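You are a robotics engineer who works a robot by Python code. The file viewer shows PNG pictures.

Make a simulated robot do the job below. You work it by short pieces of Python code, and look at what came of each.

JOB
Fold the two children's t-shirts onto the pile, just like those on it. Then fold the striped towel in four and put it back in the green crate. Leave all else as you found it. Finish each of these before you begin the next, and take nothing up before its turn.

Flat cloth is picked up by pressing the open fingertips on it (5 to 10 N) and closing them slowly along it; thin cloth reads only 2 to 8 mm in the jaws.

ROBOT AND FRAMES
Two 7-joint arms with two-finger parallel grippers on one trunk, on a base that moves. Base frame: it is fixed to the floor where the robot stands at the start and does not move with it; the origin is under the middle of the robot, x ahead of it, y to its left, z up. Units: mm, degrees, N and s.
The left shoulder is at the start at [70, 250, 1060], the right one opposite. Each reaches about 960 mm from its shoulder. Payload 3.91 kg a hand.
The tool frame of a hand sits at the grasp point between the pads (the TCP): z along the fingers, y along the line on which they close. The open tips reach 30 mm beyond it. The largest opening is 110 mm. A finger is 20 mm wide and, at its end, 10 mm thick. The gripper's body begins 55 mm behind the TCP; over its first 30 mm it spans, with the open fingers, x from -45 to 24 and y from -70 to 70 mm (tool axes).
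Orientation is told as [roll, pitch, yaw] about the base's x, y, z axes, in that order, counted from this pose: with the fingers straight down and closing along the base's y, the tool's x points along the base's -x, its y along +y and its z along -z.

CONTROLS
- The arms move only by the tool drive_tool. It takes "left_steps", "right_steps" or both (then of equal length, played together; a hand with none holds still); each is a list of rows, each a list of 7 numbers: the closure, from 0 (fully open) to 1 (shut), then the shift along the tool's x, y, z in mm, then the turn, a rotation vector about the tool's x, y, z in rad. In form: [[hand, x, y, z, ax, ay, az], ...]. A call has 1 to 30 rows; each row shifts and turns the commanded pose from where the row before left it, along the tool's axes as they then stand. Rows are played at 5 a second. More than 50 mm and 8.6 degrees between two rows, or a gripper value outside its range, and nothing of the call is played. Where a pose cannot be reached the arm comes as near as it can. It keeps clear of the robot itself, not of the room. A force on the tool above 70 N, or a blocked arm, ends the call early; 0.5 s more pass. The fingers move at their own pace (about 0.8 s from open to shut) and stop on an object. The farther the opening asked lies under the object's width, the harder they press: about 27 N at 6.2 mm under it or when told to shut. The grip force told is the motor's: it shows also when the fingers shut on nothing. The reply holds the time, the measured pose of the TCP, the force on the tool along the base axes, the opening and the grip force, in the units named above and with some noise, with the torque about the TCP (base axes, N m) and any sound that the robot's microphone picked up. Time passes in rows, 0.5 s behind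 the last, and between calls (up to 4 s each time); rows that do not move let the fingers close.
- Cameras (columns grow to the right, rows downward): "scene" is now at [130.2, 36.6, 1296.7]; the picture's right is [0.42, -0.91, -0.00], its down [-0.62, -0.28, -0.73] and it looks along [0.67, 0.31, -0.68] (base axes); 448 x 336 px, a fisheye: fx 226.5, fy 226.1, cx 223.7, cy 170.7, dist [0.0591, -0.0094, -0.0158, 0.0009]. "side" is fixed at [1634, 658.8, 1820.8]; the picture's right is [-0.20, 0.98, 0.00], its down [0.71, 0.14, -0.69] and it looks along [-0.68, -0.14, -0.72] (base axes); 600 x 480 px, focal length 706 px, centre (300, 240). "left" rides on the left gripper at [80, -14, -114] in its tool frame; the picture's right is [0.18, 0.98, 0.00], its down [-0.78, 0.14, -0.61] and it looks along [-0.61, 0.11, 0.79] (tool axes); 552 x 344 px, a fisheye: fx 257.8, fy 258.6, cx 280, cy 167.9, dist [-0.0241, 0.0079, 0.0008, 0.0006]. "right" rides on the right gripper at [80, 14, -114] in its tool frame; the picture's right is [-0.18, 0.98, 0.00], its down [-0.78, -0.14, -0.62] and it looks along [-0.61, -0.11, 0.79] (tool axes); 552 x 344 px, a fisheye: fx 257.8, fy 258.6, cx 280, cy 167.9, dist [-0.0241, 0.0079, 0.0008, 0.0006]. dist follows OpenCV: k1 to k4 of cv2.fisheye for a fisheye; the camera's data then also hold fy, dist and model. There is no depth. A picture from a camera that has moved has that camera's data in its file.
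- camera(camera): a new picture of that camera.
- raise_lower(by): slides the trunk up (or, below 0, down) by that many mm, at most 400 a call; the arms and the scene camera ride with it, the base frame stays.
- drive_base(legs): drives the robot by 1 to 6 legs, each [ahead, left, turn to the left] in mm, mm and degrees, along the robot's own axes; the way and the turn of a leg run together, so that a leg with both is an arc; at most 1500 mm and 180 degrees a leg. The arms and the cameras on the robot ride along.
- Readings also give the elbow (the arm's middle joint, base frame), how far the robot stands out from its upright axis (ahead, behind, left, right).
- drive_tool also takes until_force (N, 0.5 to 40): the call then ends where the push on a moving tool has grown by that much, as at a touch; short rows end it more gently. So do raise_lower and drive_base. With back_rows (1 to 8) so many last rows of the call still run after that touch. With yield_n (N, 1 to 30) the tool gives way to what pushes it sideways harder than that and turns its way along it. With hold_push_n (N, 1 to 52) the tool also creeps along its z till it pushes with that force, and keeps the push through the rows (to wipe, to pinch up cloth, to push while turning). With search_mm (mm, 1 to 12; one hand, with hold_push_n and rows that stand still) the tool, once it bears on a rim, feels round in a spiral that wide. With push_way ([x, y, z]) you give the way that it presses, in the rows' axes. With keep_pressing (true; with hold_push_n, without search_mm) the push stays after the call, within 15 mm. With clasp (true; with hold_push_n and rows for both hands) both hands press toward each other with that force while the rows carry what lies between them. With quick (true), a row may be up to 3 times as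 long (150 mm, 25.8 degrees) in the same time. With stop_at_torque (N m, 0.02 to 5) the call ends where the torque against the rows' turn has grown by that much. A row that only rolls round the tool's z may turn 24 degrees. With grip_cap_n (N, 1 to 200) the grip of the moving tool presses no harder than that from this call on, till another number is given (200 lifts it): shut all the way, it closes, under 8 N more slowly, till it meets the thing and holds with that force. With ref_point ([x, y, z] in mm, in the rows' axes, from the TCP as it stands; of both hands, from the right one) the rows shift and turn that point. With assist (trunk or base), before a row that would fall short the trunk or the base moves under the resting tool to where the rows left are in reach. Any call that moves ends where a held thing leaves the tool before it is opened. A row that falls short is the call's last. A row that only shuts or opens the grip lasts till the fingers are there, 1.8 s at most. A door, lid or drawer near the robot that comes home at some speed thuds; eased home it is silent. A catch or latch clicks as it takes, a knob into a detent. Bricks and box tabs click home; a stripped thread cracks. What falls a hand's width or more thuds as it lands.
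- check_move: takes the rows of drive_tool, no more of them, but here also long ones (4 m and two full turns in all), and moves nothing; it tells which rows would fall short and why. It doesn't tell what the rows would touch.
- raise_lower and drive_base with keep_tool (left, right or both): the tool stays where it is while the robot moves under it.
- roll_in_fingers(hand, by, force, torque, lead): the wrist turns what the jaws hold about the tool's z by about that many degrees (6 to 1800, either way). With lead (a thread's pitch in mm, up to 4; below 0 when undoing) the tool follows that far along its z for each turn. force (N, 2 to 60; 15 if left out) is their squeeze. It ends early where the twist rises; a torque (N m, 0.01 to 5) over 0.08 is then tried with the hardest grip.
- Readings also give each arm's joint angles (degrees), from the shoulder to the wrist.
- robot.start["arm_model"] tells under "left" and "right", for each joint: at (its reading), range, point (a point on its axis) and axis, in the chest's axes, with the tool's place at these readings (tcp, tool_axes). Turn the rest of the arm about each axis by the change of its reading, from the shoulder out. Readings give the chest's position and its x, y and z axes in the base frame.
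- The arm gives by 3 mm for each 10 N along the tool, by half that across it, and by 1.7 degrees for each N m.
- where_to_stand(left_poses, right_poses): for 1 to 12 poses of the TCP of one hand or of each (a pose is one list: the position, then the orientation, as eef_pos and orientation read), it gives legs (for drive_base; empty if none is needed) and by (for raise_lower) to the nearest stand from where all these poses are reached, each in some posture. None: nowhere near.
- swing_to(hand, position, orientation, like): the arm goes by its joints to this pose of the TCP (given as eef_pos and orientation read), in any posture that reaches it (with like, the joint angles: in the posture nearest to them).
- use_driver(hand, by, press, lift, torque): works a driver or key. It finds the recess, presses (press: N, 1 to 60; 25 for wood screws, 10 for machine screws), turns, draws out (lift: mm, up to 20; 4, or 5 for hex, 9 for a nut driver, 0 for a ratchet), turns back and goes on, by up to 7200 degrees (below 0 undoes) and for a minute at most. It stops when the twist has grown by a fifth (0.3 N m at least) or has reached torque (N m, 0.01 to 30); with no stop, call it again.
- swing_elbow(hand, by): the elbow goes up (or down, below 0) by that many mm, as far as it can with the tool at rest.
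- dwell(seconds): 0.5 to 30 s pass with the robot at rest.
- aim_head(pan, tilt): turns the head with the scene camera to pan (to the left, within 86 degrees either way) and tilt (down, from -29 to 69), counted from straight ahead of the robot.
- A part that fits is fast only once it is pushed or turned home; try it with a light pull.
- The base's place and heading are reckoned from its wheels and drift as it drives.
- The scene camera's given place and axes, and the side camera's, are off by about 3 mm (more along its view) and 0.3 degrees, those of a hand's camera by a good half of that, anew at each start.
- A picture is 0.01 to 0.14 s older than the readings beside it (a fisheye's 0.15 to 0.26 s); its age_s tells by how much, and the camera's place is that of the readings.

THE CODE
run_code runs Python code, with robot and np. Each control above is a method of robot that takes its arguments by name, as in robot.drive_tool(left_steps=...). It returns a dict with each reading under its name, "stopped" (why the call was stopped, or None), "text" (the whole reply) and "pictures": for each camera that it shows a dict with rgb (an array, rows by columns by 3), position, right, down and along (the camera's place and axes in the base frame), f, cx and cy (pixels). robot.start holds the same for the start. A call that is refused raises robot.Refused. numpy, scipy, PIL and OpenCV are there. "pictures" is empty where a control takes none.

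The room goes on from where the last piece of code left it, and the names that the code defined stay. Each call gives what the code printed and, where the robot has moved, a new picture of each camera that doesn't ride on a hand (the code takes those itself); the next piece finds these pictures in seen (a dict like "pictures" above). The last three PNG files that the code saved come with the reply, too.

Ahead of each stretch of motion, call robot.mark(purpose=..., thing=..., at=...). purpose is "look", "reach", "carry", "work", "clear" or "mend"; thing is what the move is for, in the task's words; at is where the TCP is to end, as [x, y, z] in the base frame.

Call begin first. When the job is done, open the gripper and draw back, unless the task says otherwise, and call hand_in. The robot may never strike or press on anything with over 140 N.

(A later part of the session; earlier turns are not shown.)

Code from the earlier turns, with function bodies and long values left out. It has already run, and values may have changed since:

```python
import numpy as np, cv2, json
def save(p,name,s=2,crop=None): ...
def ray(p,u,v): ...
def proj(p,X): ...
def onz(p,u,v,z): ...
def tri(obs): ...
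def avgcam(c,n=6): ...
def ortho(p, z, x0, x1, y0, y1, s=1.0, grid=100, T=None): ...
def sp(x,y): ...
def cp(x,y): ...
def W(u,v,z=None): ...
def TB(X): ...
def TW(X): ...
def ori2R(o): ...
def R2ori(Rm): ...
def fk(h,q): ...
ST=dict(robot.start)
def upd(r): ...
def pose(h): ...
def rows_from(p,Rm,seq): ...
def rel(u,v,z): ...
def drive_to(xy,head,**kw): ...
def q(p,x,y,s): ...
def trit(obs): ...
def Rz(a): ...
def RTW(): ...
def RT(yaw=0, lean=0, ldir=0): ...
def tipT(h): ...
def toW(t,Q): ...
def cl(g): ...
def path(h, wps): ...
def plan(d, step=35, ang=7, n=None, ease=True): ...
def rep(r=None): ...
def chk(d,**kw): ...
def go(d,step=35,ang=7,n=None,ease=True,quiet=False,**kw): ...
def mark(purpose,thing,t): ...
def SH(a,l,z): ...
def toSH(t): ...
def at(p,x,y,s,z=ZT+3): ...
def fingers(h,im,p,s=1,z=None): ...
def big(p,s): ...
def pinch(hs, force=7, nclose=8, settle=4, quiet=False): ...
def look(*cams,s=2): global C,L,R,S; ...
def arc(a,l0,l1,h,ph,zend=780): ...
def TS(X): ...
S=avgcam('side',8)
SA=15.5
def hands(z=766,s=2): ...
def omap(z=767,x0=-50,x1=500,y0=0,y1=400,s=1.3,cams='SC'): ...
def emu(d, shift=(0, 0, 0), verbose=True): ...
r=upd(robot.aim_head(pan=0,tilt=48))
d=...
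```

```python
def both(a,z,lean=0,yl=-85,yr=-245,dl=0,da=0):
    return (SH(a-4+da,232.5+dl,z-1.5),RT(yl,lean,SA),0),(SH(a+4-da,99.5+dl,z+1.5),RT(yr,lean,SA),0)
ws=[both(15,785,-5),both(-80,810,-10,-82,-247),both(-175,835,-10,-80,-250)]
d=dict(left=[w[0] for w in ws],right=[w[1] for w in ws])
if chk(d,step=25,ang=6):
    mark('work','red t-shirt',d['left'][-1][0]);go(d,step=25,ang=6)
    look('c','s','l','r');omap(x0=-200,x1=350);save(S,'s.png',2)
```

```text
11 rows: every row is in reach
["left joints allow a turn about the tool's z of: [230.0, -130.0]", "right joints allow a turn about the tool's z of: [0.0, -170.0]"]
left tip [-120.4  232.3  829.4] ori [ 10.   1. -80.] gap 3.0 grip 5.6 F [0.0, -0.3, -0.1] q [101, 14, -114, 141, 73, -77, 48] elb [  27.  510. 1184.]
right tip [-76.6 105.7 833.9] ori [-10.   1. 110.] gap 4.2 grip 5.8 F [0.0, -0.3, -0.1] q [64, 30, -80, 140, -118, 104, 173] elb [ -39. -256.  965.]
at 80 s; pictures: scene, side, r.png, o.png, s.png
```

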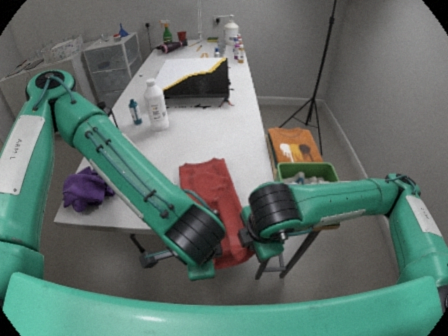

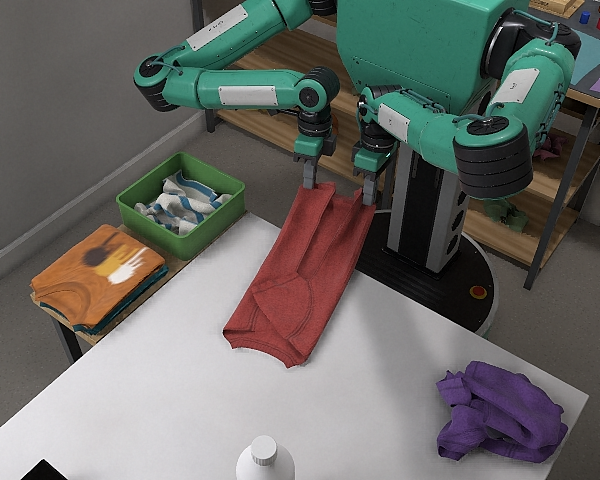

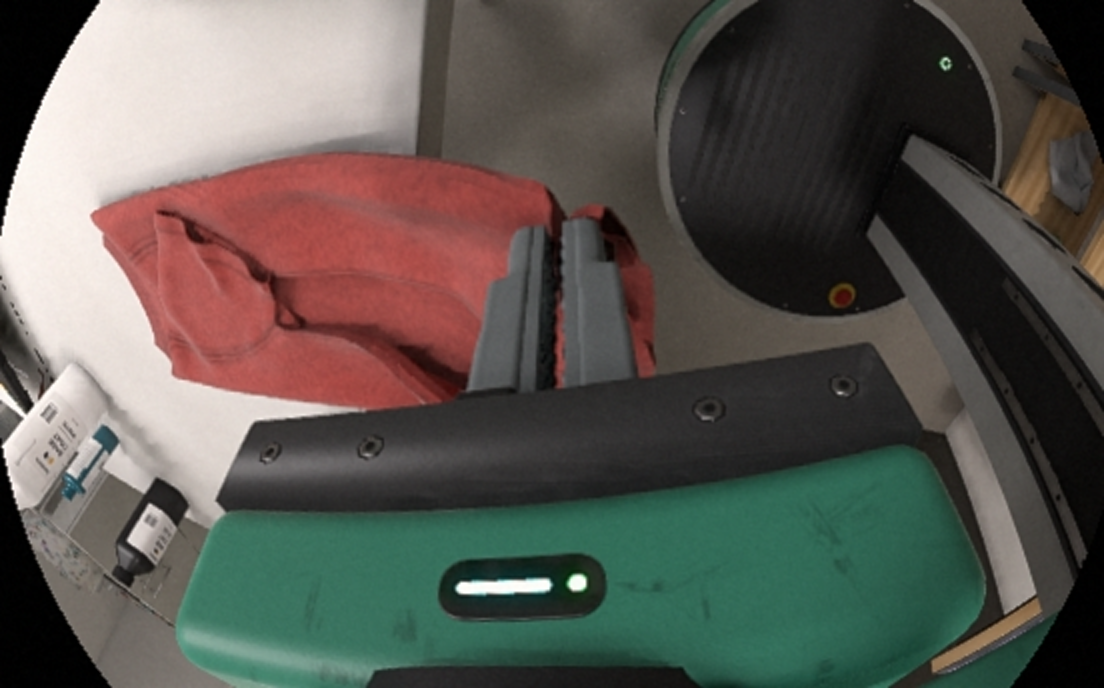

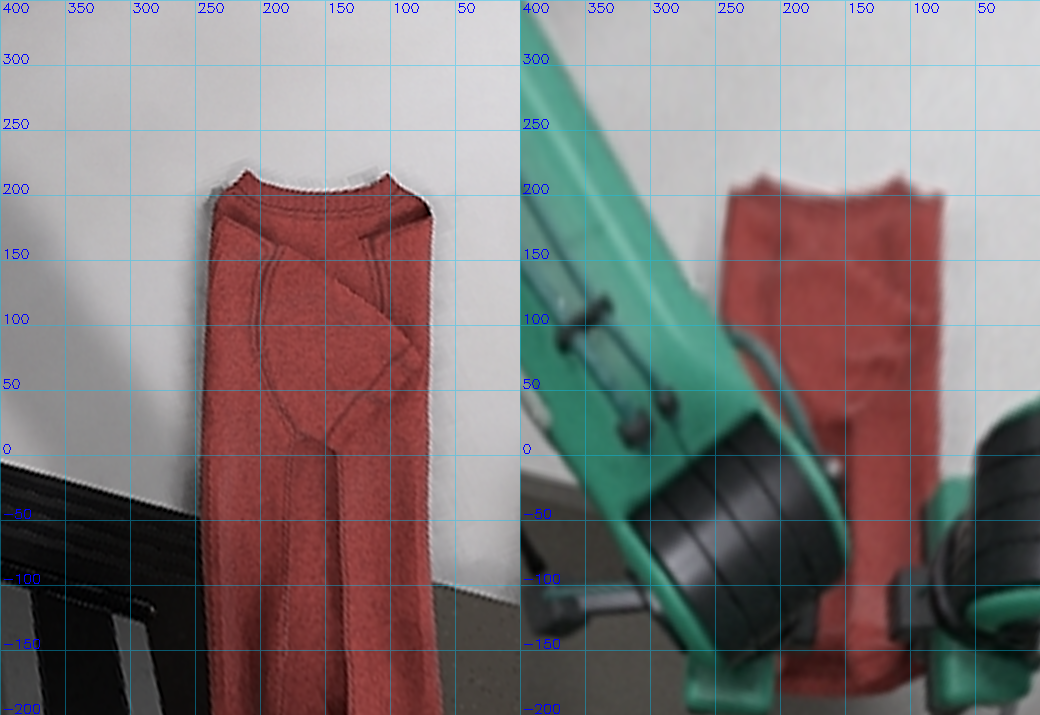

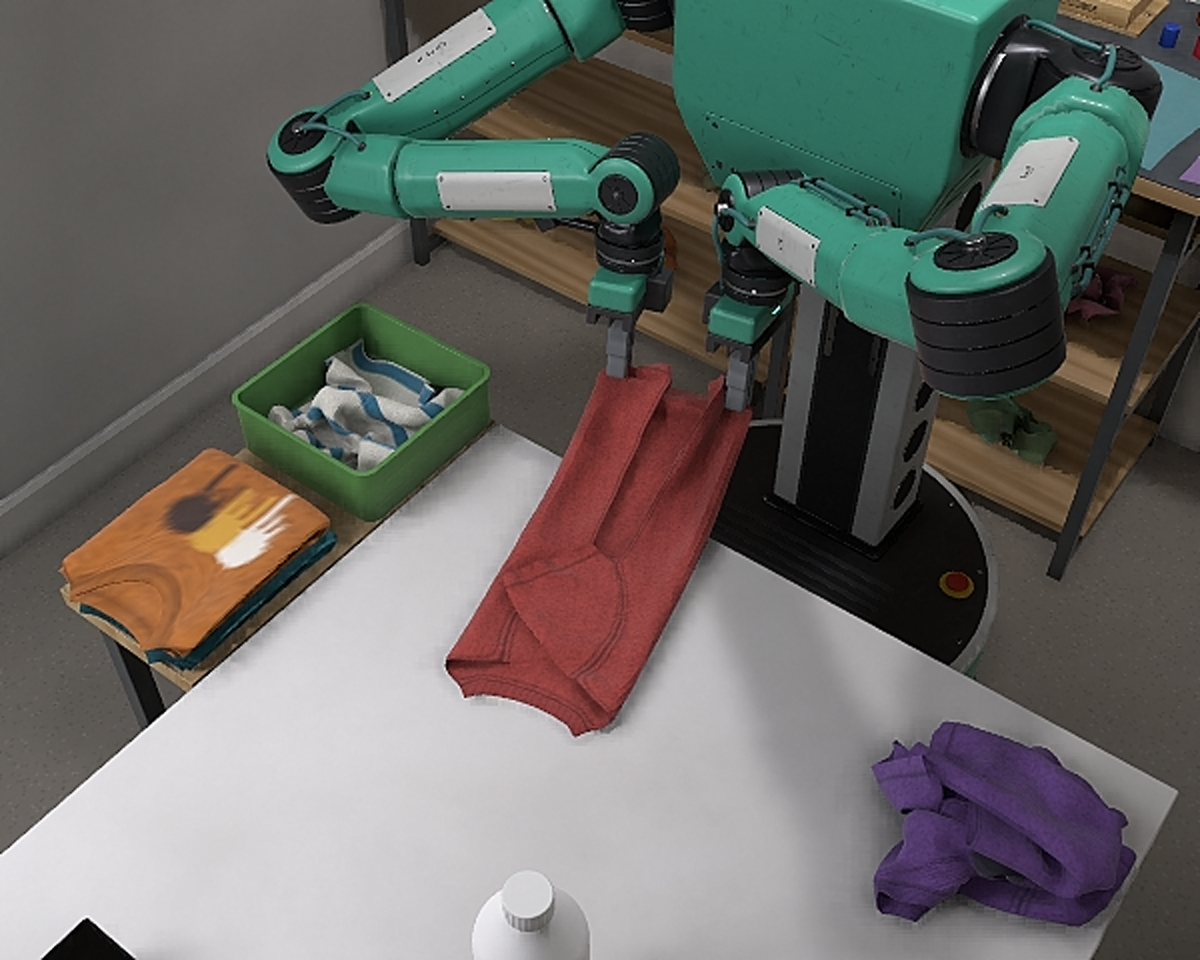

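```python
ws=[both(-130,872,-2,-79,-249,-1),both(-70,905,8,-77,-251,-3),both(0,912,18,-74,-254,-6),both(70,885,28,-72,-257,-8),both(118,835,36,-70,-259,-10,2),both(143,790,40,-69,-260,-11,3)]
d=dict(left=[w[0] for w in ws],right=[w[1] for w in ws])
if chk(d,step=28,ang=6):
    mark('work','red t-shirt',d['left'][-1][0]);go(d,step=28,ang=6)
    look('c','s','l','r');omap(772,x0=-100,x1=300,s=1.8);save(S,'s.png',2)
```

```text
18 rows: right hand would fall short: row 16, 17, 18 (row 16: joint 6 at its end (1 is at the shoulder); short by 4.0 mm and 0.0 degrees; no clear posture reaches the last pose from here; it does with the base 100.0 mm ahead and 0.0 to the left; it does with the tool turned by [-7.0, -29.0, 2.0] degrees about the base axes; with assist the robot looks for a place from which the rows are in reach)
at 80 s; pictures: scene, side
```

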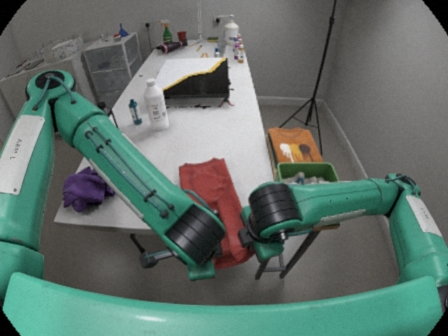

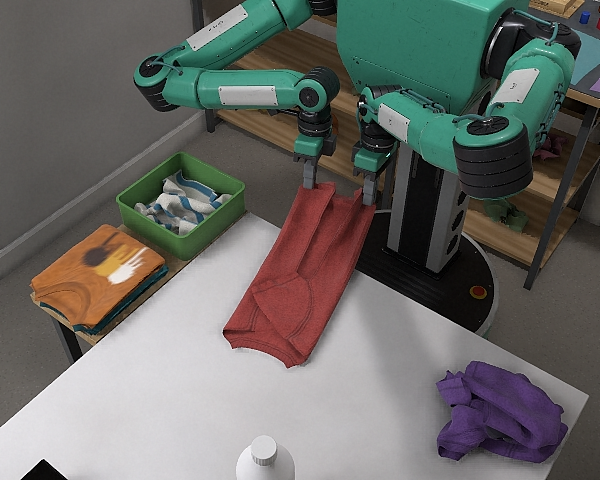

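```python
ws=[both(-130,872,-2,-79,-249,-1),both(-70,905,6,-77,-251,-3),both(0,912,13,-74,-254,-6),both(70,885,20,-72,-257,-8),both(116,835,26,-70,-259,-10,2),both(140,790,31,-69,-260,-11,3)]
d=dict(left=[w[0] for w in ws],right=[w[1] for w in ws])
if chk(d,step=28,ang=6):
    mark('work','red t-shirt',d['left'][-1][0]);go(d,step=28,ang=6)
    look('c','s','l','r');omap(772,x0=-100,x1=300,s=1.8);save(S,'s.png',2)
```

```text
18 rows: every row is in reach
["left joints allow a turn about the tool's z of: [140.0, -220.0]", "right joints allow a turn about the tool's z of: [50.0, -290.0]"]
left tip [189.3 306.2 788.2] ori [-31.   3. -70.] gap 3.0 grip 5.9 F [-0.2, 0.3, -0.5] q [86, 22, -105, 64, 119, -91, -31] elb [  16.  560. 1086.]
right tip [226.5 177.6 792.7] ori [ 31.   3. 101.] gap 4.2 grip 5.7 F [-0.1, 0.2, 0.2] q [81, -8, -98, 29, -77, 108, 118] elb [  29.    3. 1055.]
at 85 s; pictures: scene, side, r.png, o.png, s.png
```

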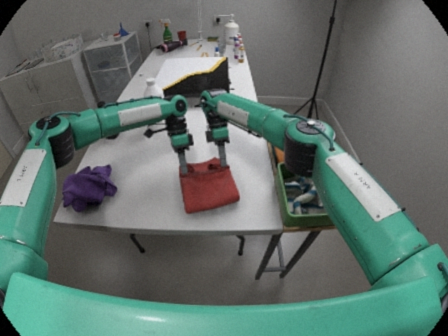

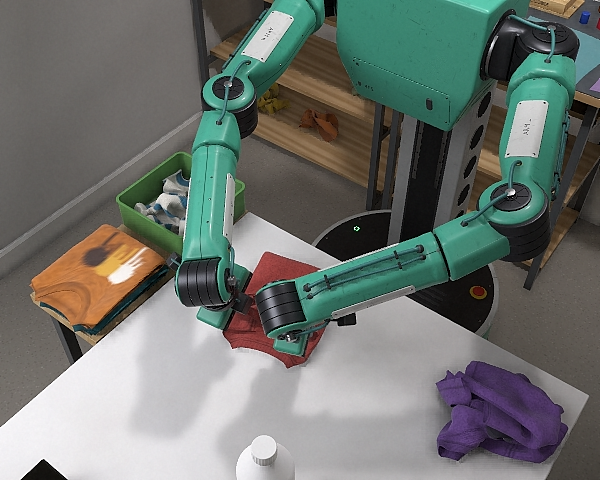

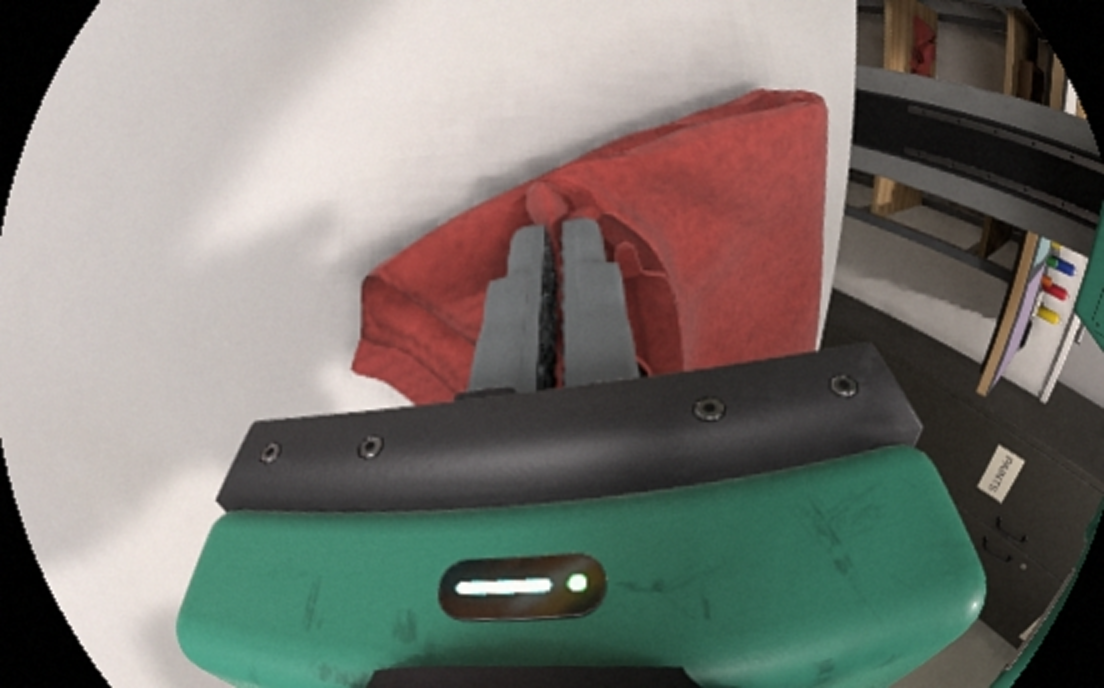

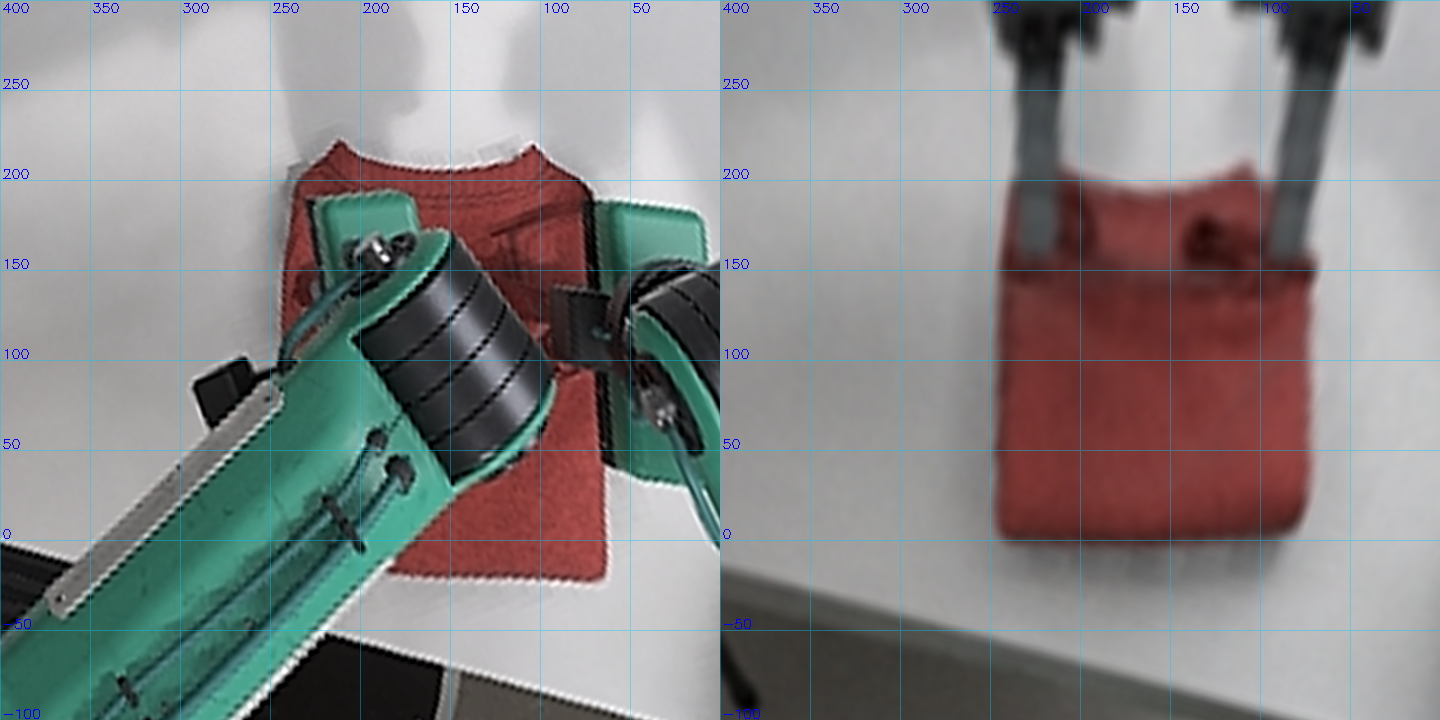

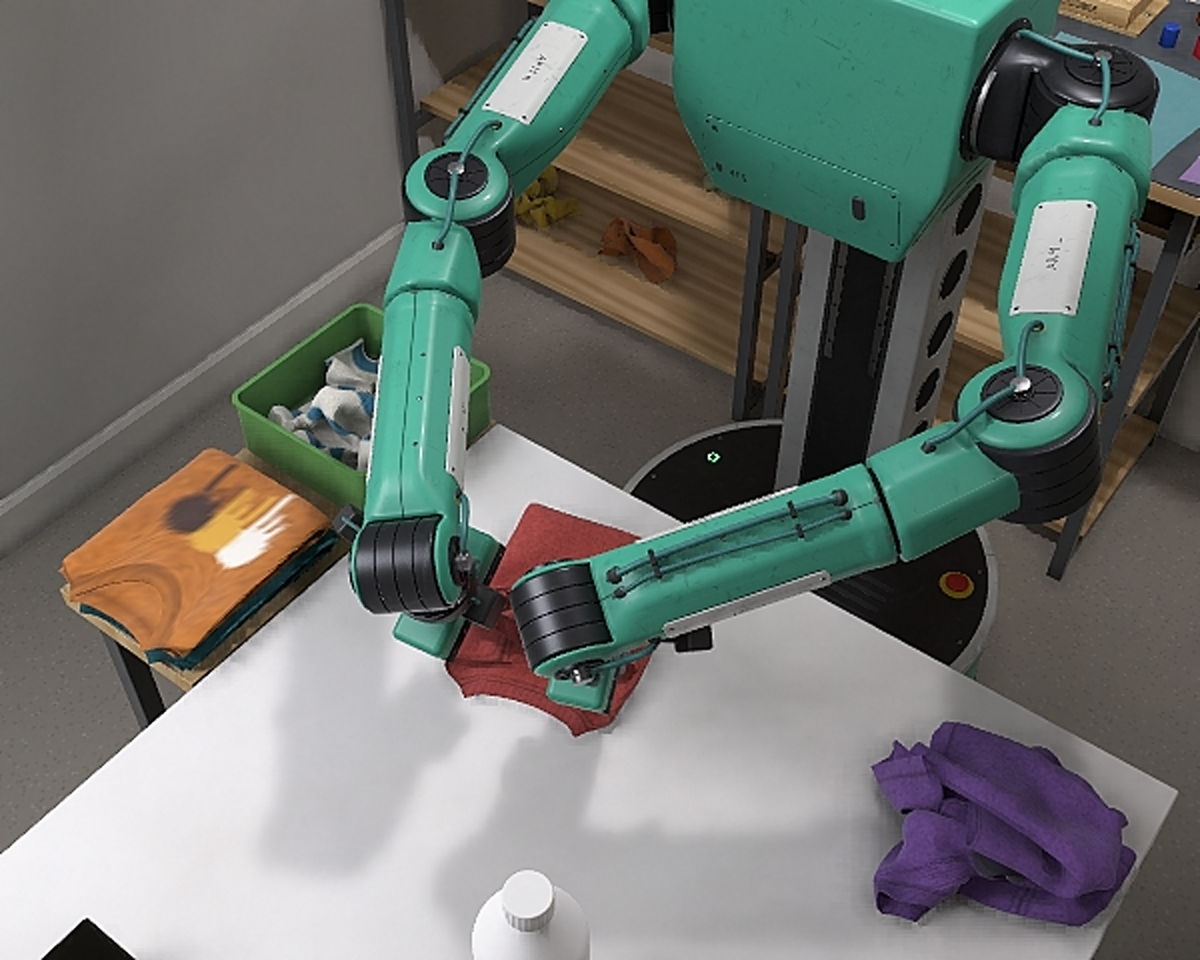

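```python
def bg(w,g): return (w[0][0],w[0][1],g),(w[1][0],w[1][1],g)
ws=[bg(both(140,788,24,-72,-257,-11,3),30),bg(both(165,784,12,-74,-255,-11,3),30),bg(both(205,783,2,-74,-255,-11,3),30),bg(both(205,830,0,-74,-252,-11,3),34)]
d=dict(left=[w[0] for w in ws],right=[w[1] for w in ws])
if chk(d,step=16,ang=5):
    mark('clear','red t-shirt',d['left'][-1][0]);go(d,step=16,ang=5)
    look('c','s','l','r');omap(775,x0=-100,x1=300,s=1.8)
```

```text
11 rows: every row is in reach
["left joints allow a turn about the tool's z of: [140.0, -150.0]", "right joints allow a turn about the tool's z of: [50.0, -290.0]"]
left tip [252.  323.5 828.1] ori [ -0.  -0. -74.] gap 33.1 grip 0.1 F [0.0, 0.1, -0.1] q [95, 26, -109, 79, 98, -74, -23] elb [   6.  589. 1147.]
right tip [288.6 195.5 831.7] ori [  0.  -0. 108.] gap 33.4 grip 0.0 F [0.0, -0.2, 0.1] q [88, 4, -97, 56, -88, 83, 124] elb [  40.  -80. 1100.]
at 88 s; pictures: scene, side, l.png, r.png, o.png
```

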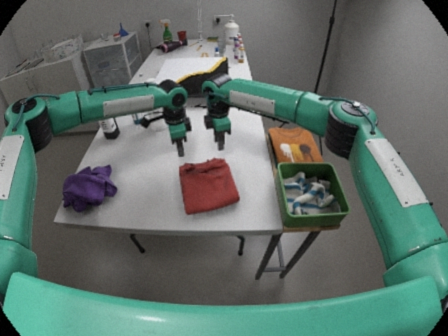

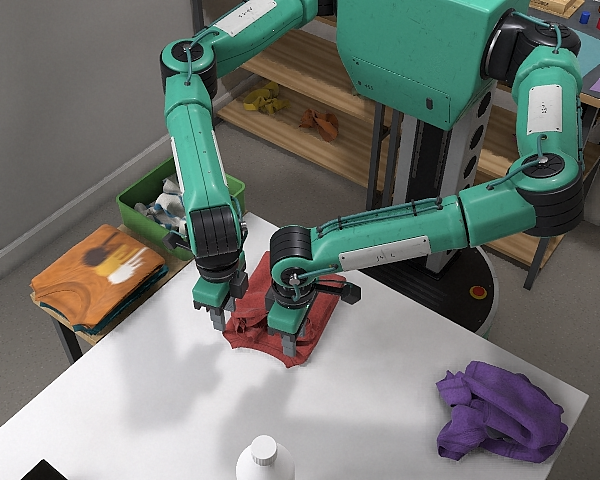

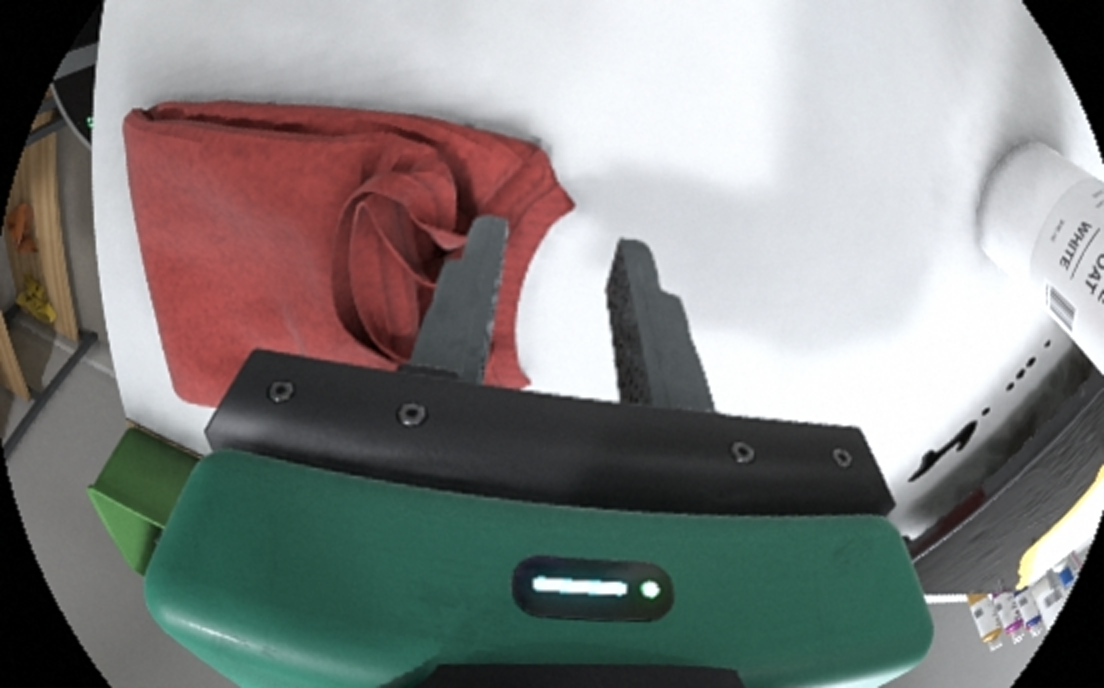

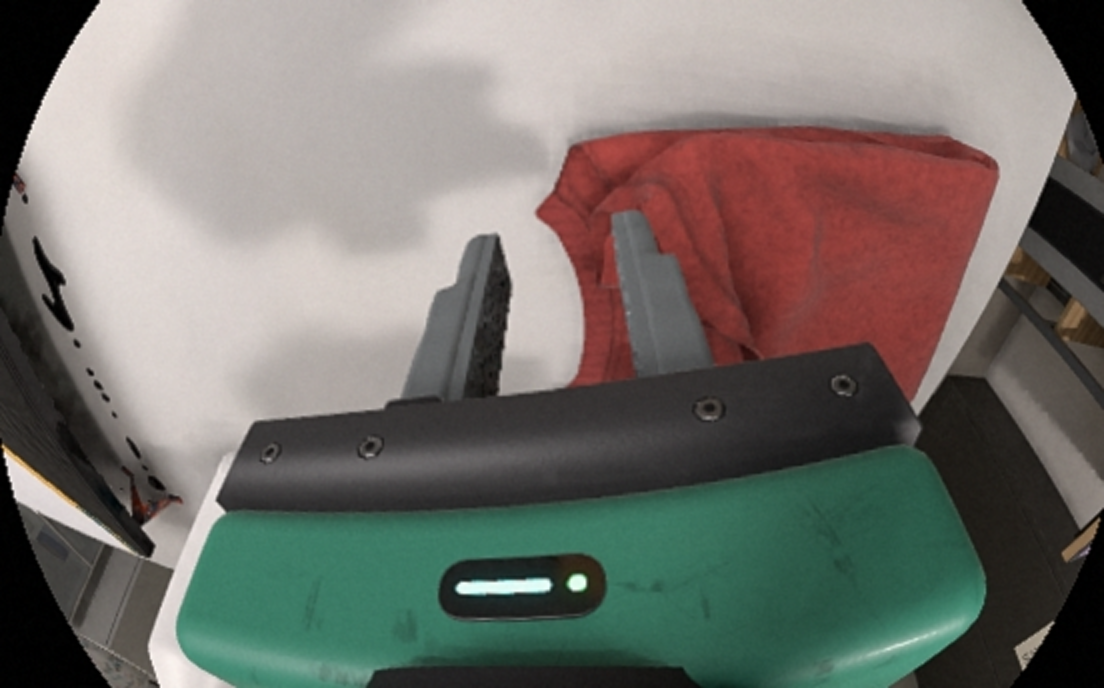

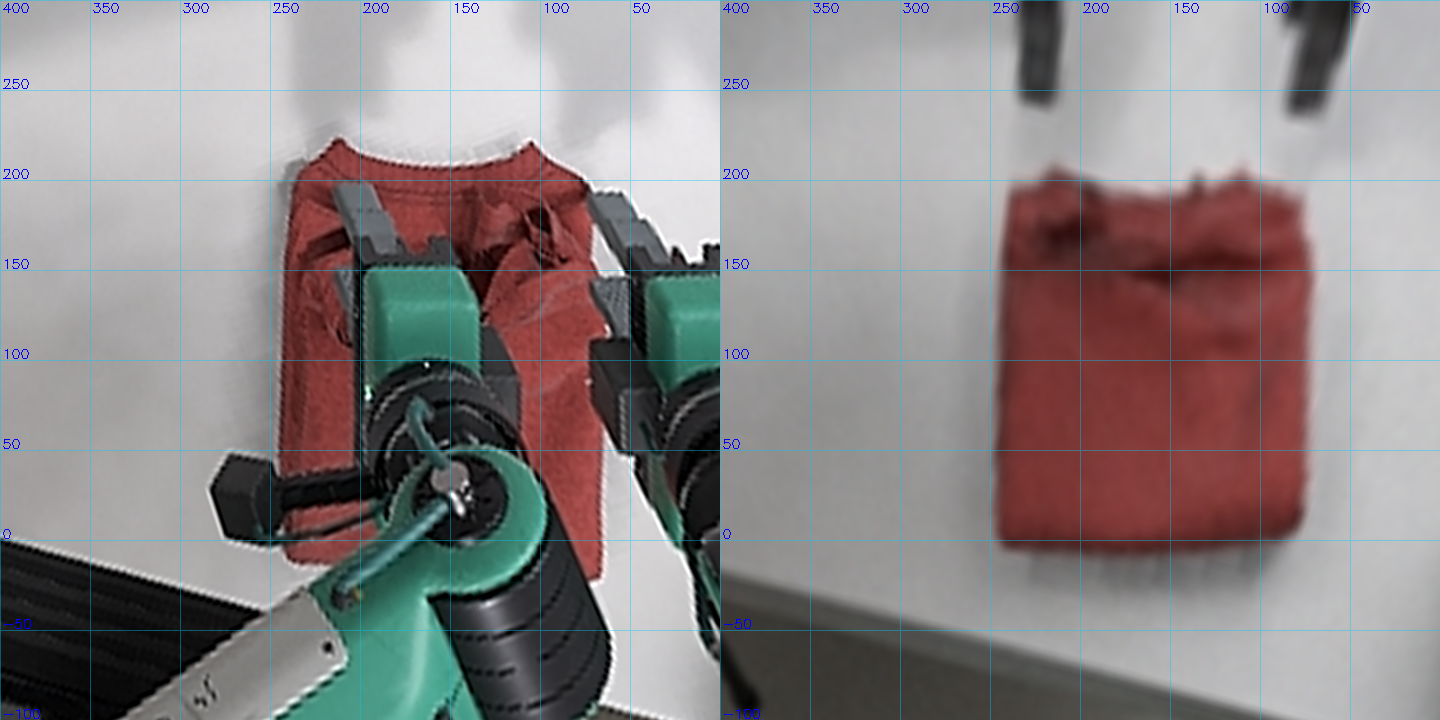

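```python
d=dict(left=[(SH(150,200,850),RT(-40),50),(SH(85,160,820),RT(SA-5),56)],
       right=[((230,60,880),RT(-200),50),((90,-30,930),RT(-140),64)])
if chk(d,step=35,ang=8):
    mark('reach','red t-shirt',d['left'][-1][0]);go(d,step=35,ang=8)
    look('c','r','l');S=avgcam('side',8);save(S,'s.png',6,(205,235,355,380))
```

```text
20 rows: every row is in reach
["left joints allow a turn about the tool's z of: [250.0, -90.0]", "right joints allow a turn about the tool's z of: [140.0, -190.0]"]
left tip [152.7 231.5 820.4] ori [ 0.  0. 10.] gap 54.3 grip 0.0 F [0.2, 0.2, 0.1] q [100, 20, -114, 95, 98, -69, 81] elb [  17.  552. 1176.]
right tip [ 90.1 -29.8 929.4] ori [   0.    0. -140.] gap 64.6 grip 0.0 F [-0.1, -0.3, 0.1] q [96, 49, -92, 115, -86, 90, 26] elb [ -82. -360. 1147.]
at 93 s; pictures: scene, side, r.png, l.png, s.png
```

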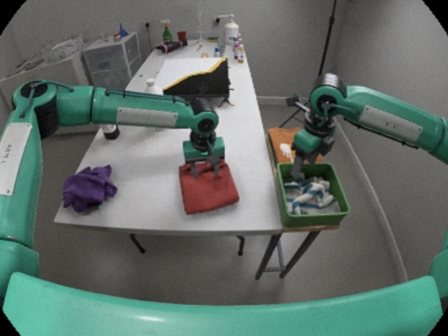

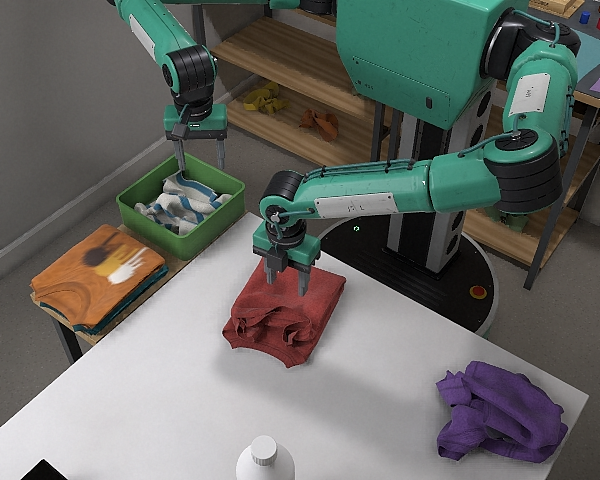

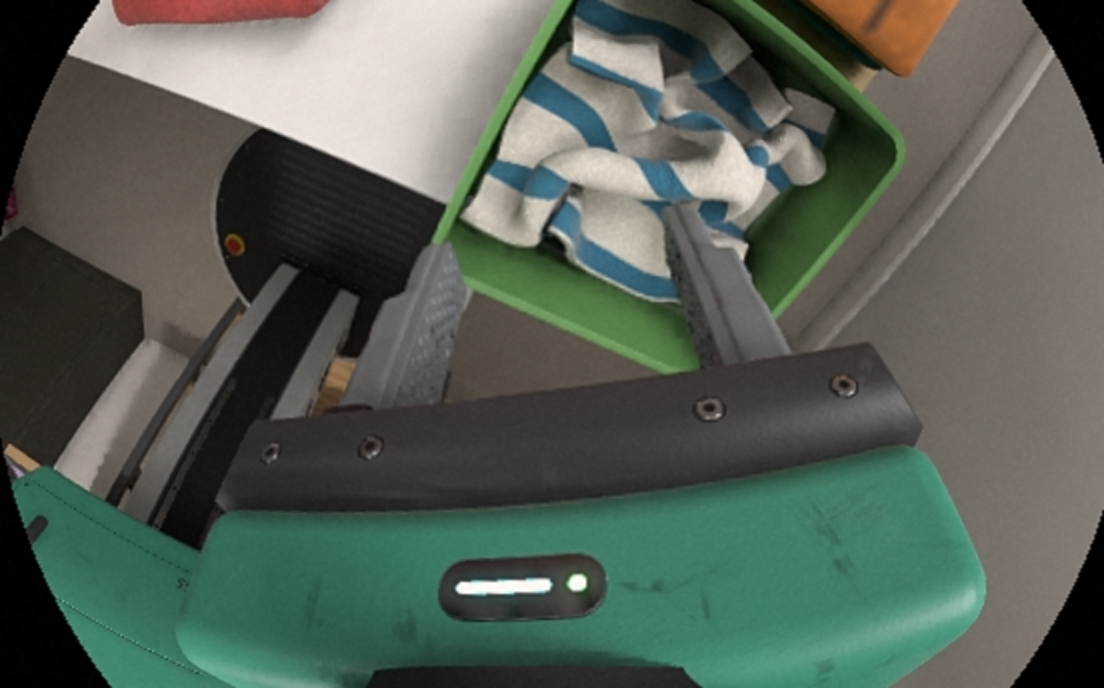

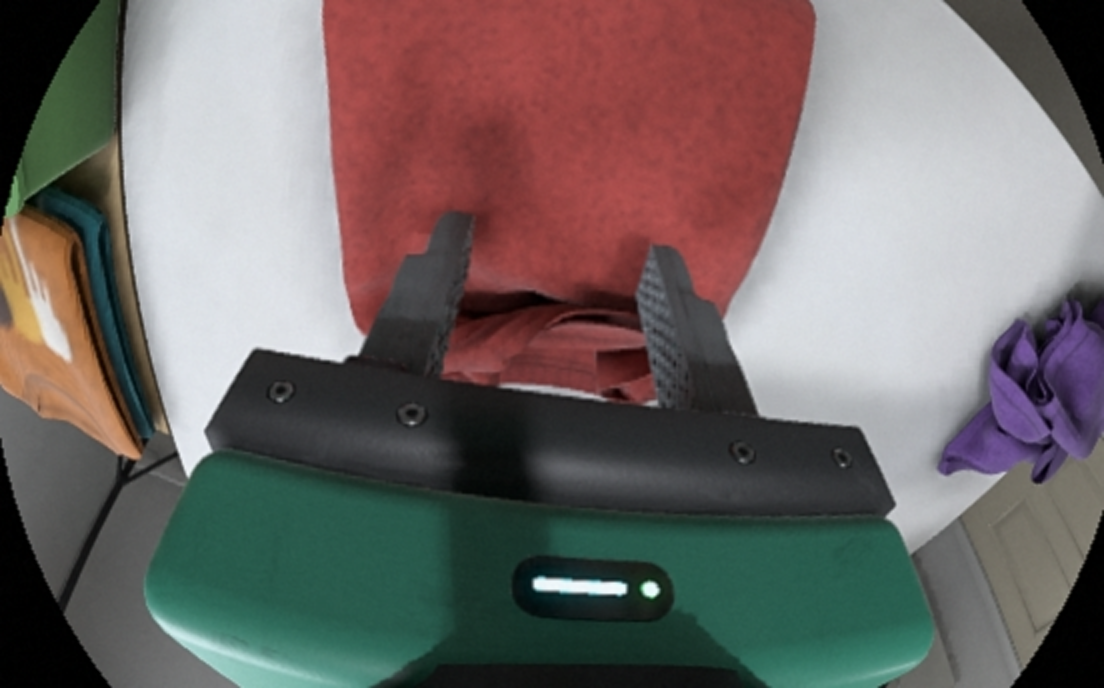

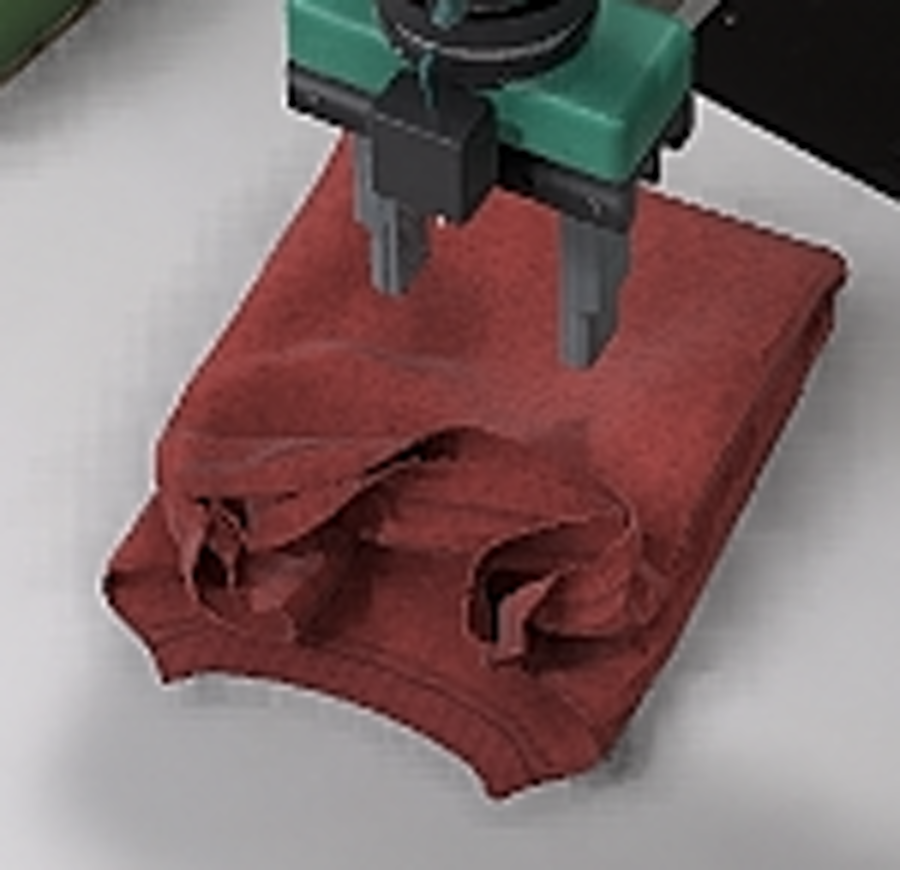

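```python
d=dict(left=[(SH(88,166,792),RT(SA),46),(SH(102,168,783),RT(SA),46),(SH(140,168,780),RT(SA),46),(SH(195,168,776),RT(SA),50),(SH(205,168,810),RT(SA),60),(SH(150,160,840),RT(SA),90)])
if chk(d,step=16,ang=5):
    mark('work','red t-shirt',d['left'][3][0]);go(d,step=16,ang=5)
    look('c','l');S=avgcam('side',8);save(S,'s.png',6,(205,235,355,380));omap(775,x0=-100,x1=300,s=1.8,cams='SCL')
```

```text
18 rows: every row is in reach
["left joints allow a turn about the tool's z of: [240.0, -100.0]"]
left tip [215.8 249.8 839.5] ori [ 0.  0. 16.] gap 90.1 grip 0.1 F [0.1, 0.1, 0.0] q [100, 19, -114, 84, 102, -71, 76] elb [  18.  544. 1179.]
right tip [ 90.2 -29.6 929.6] ori [   0.    0. -140.] gap 64.6 grip 0.0 F [-0.2, -0.2, 0.0] q [96, 49, -93, 115, -86, 90, 26] elb [ -83. -359. 1150.]
at 97 s; pictures: scene, side, c.png, l.png, s.png
```

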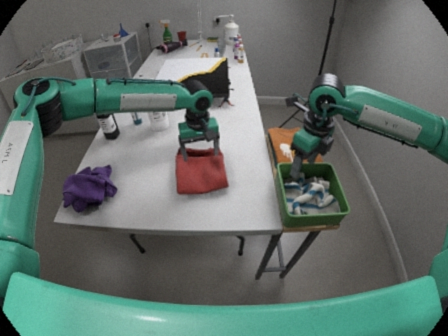

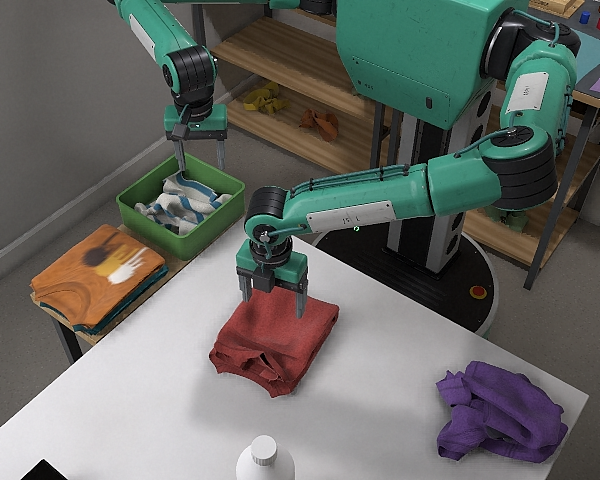

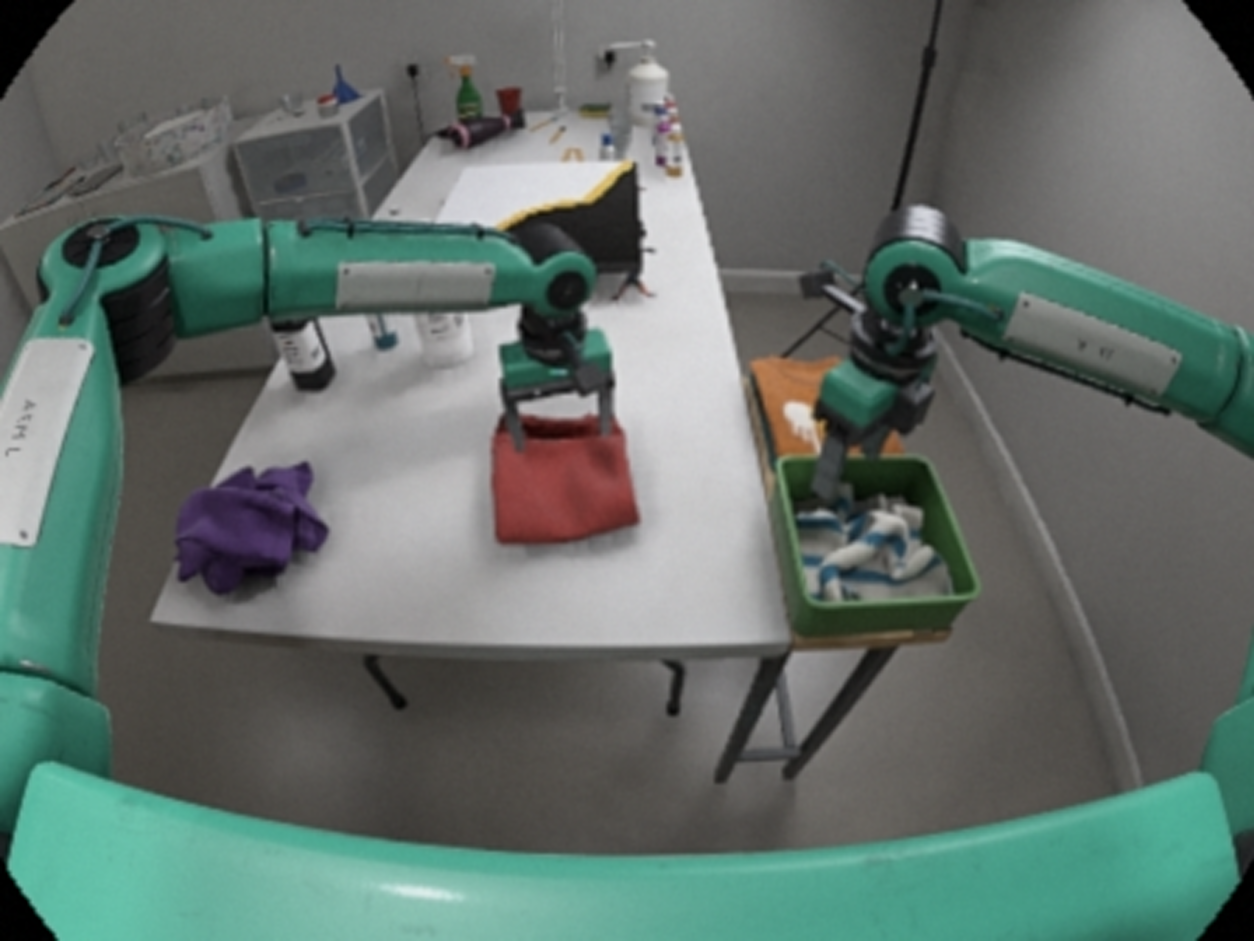

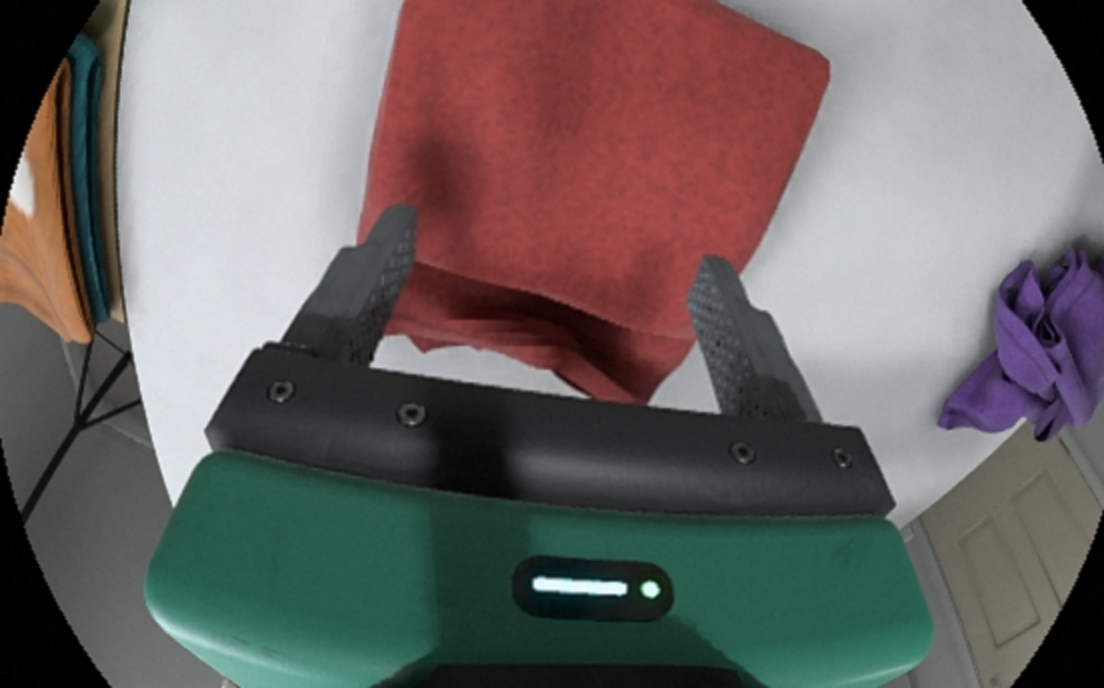

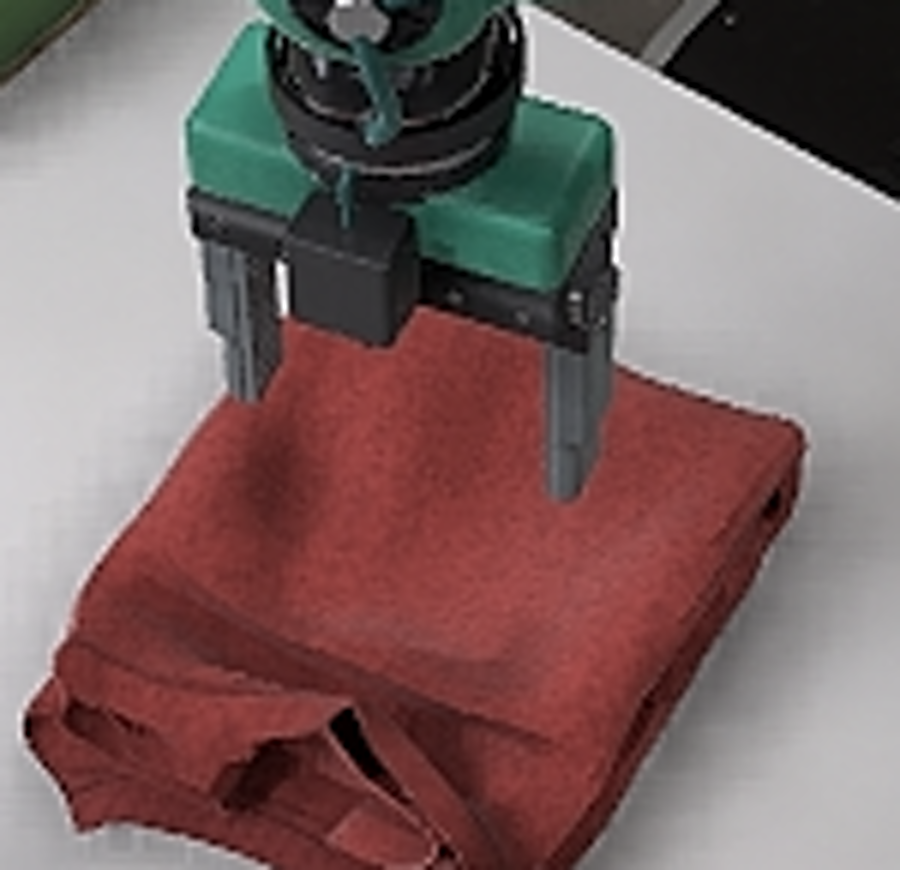

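```python
save(S,'s.png',6,(200,265,350,410))
SO=np.array([0.,0]);SA=0
omap(775,x0=50,x1=420,y0=100,y1=400,s=1.8,cams='SCL')
```

```text
at 97 s; pictures: s.png, o.png
```

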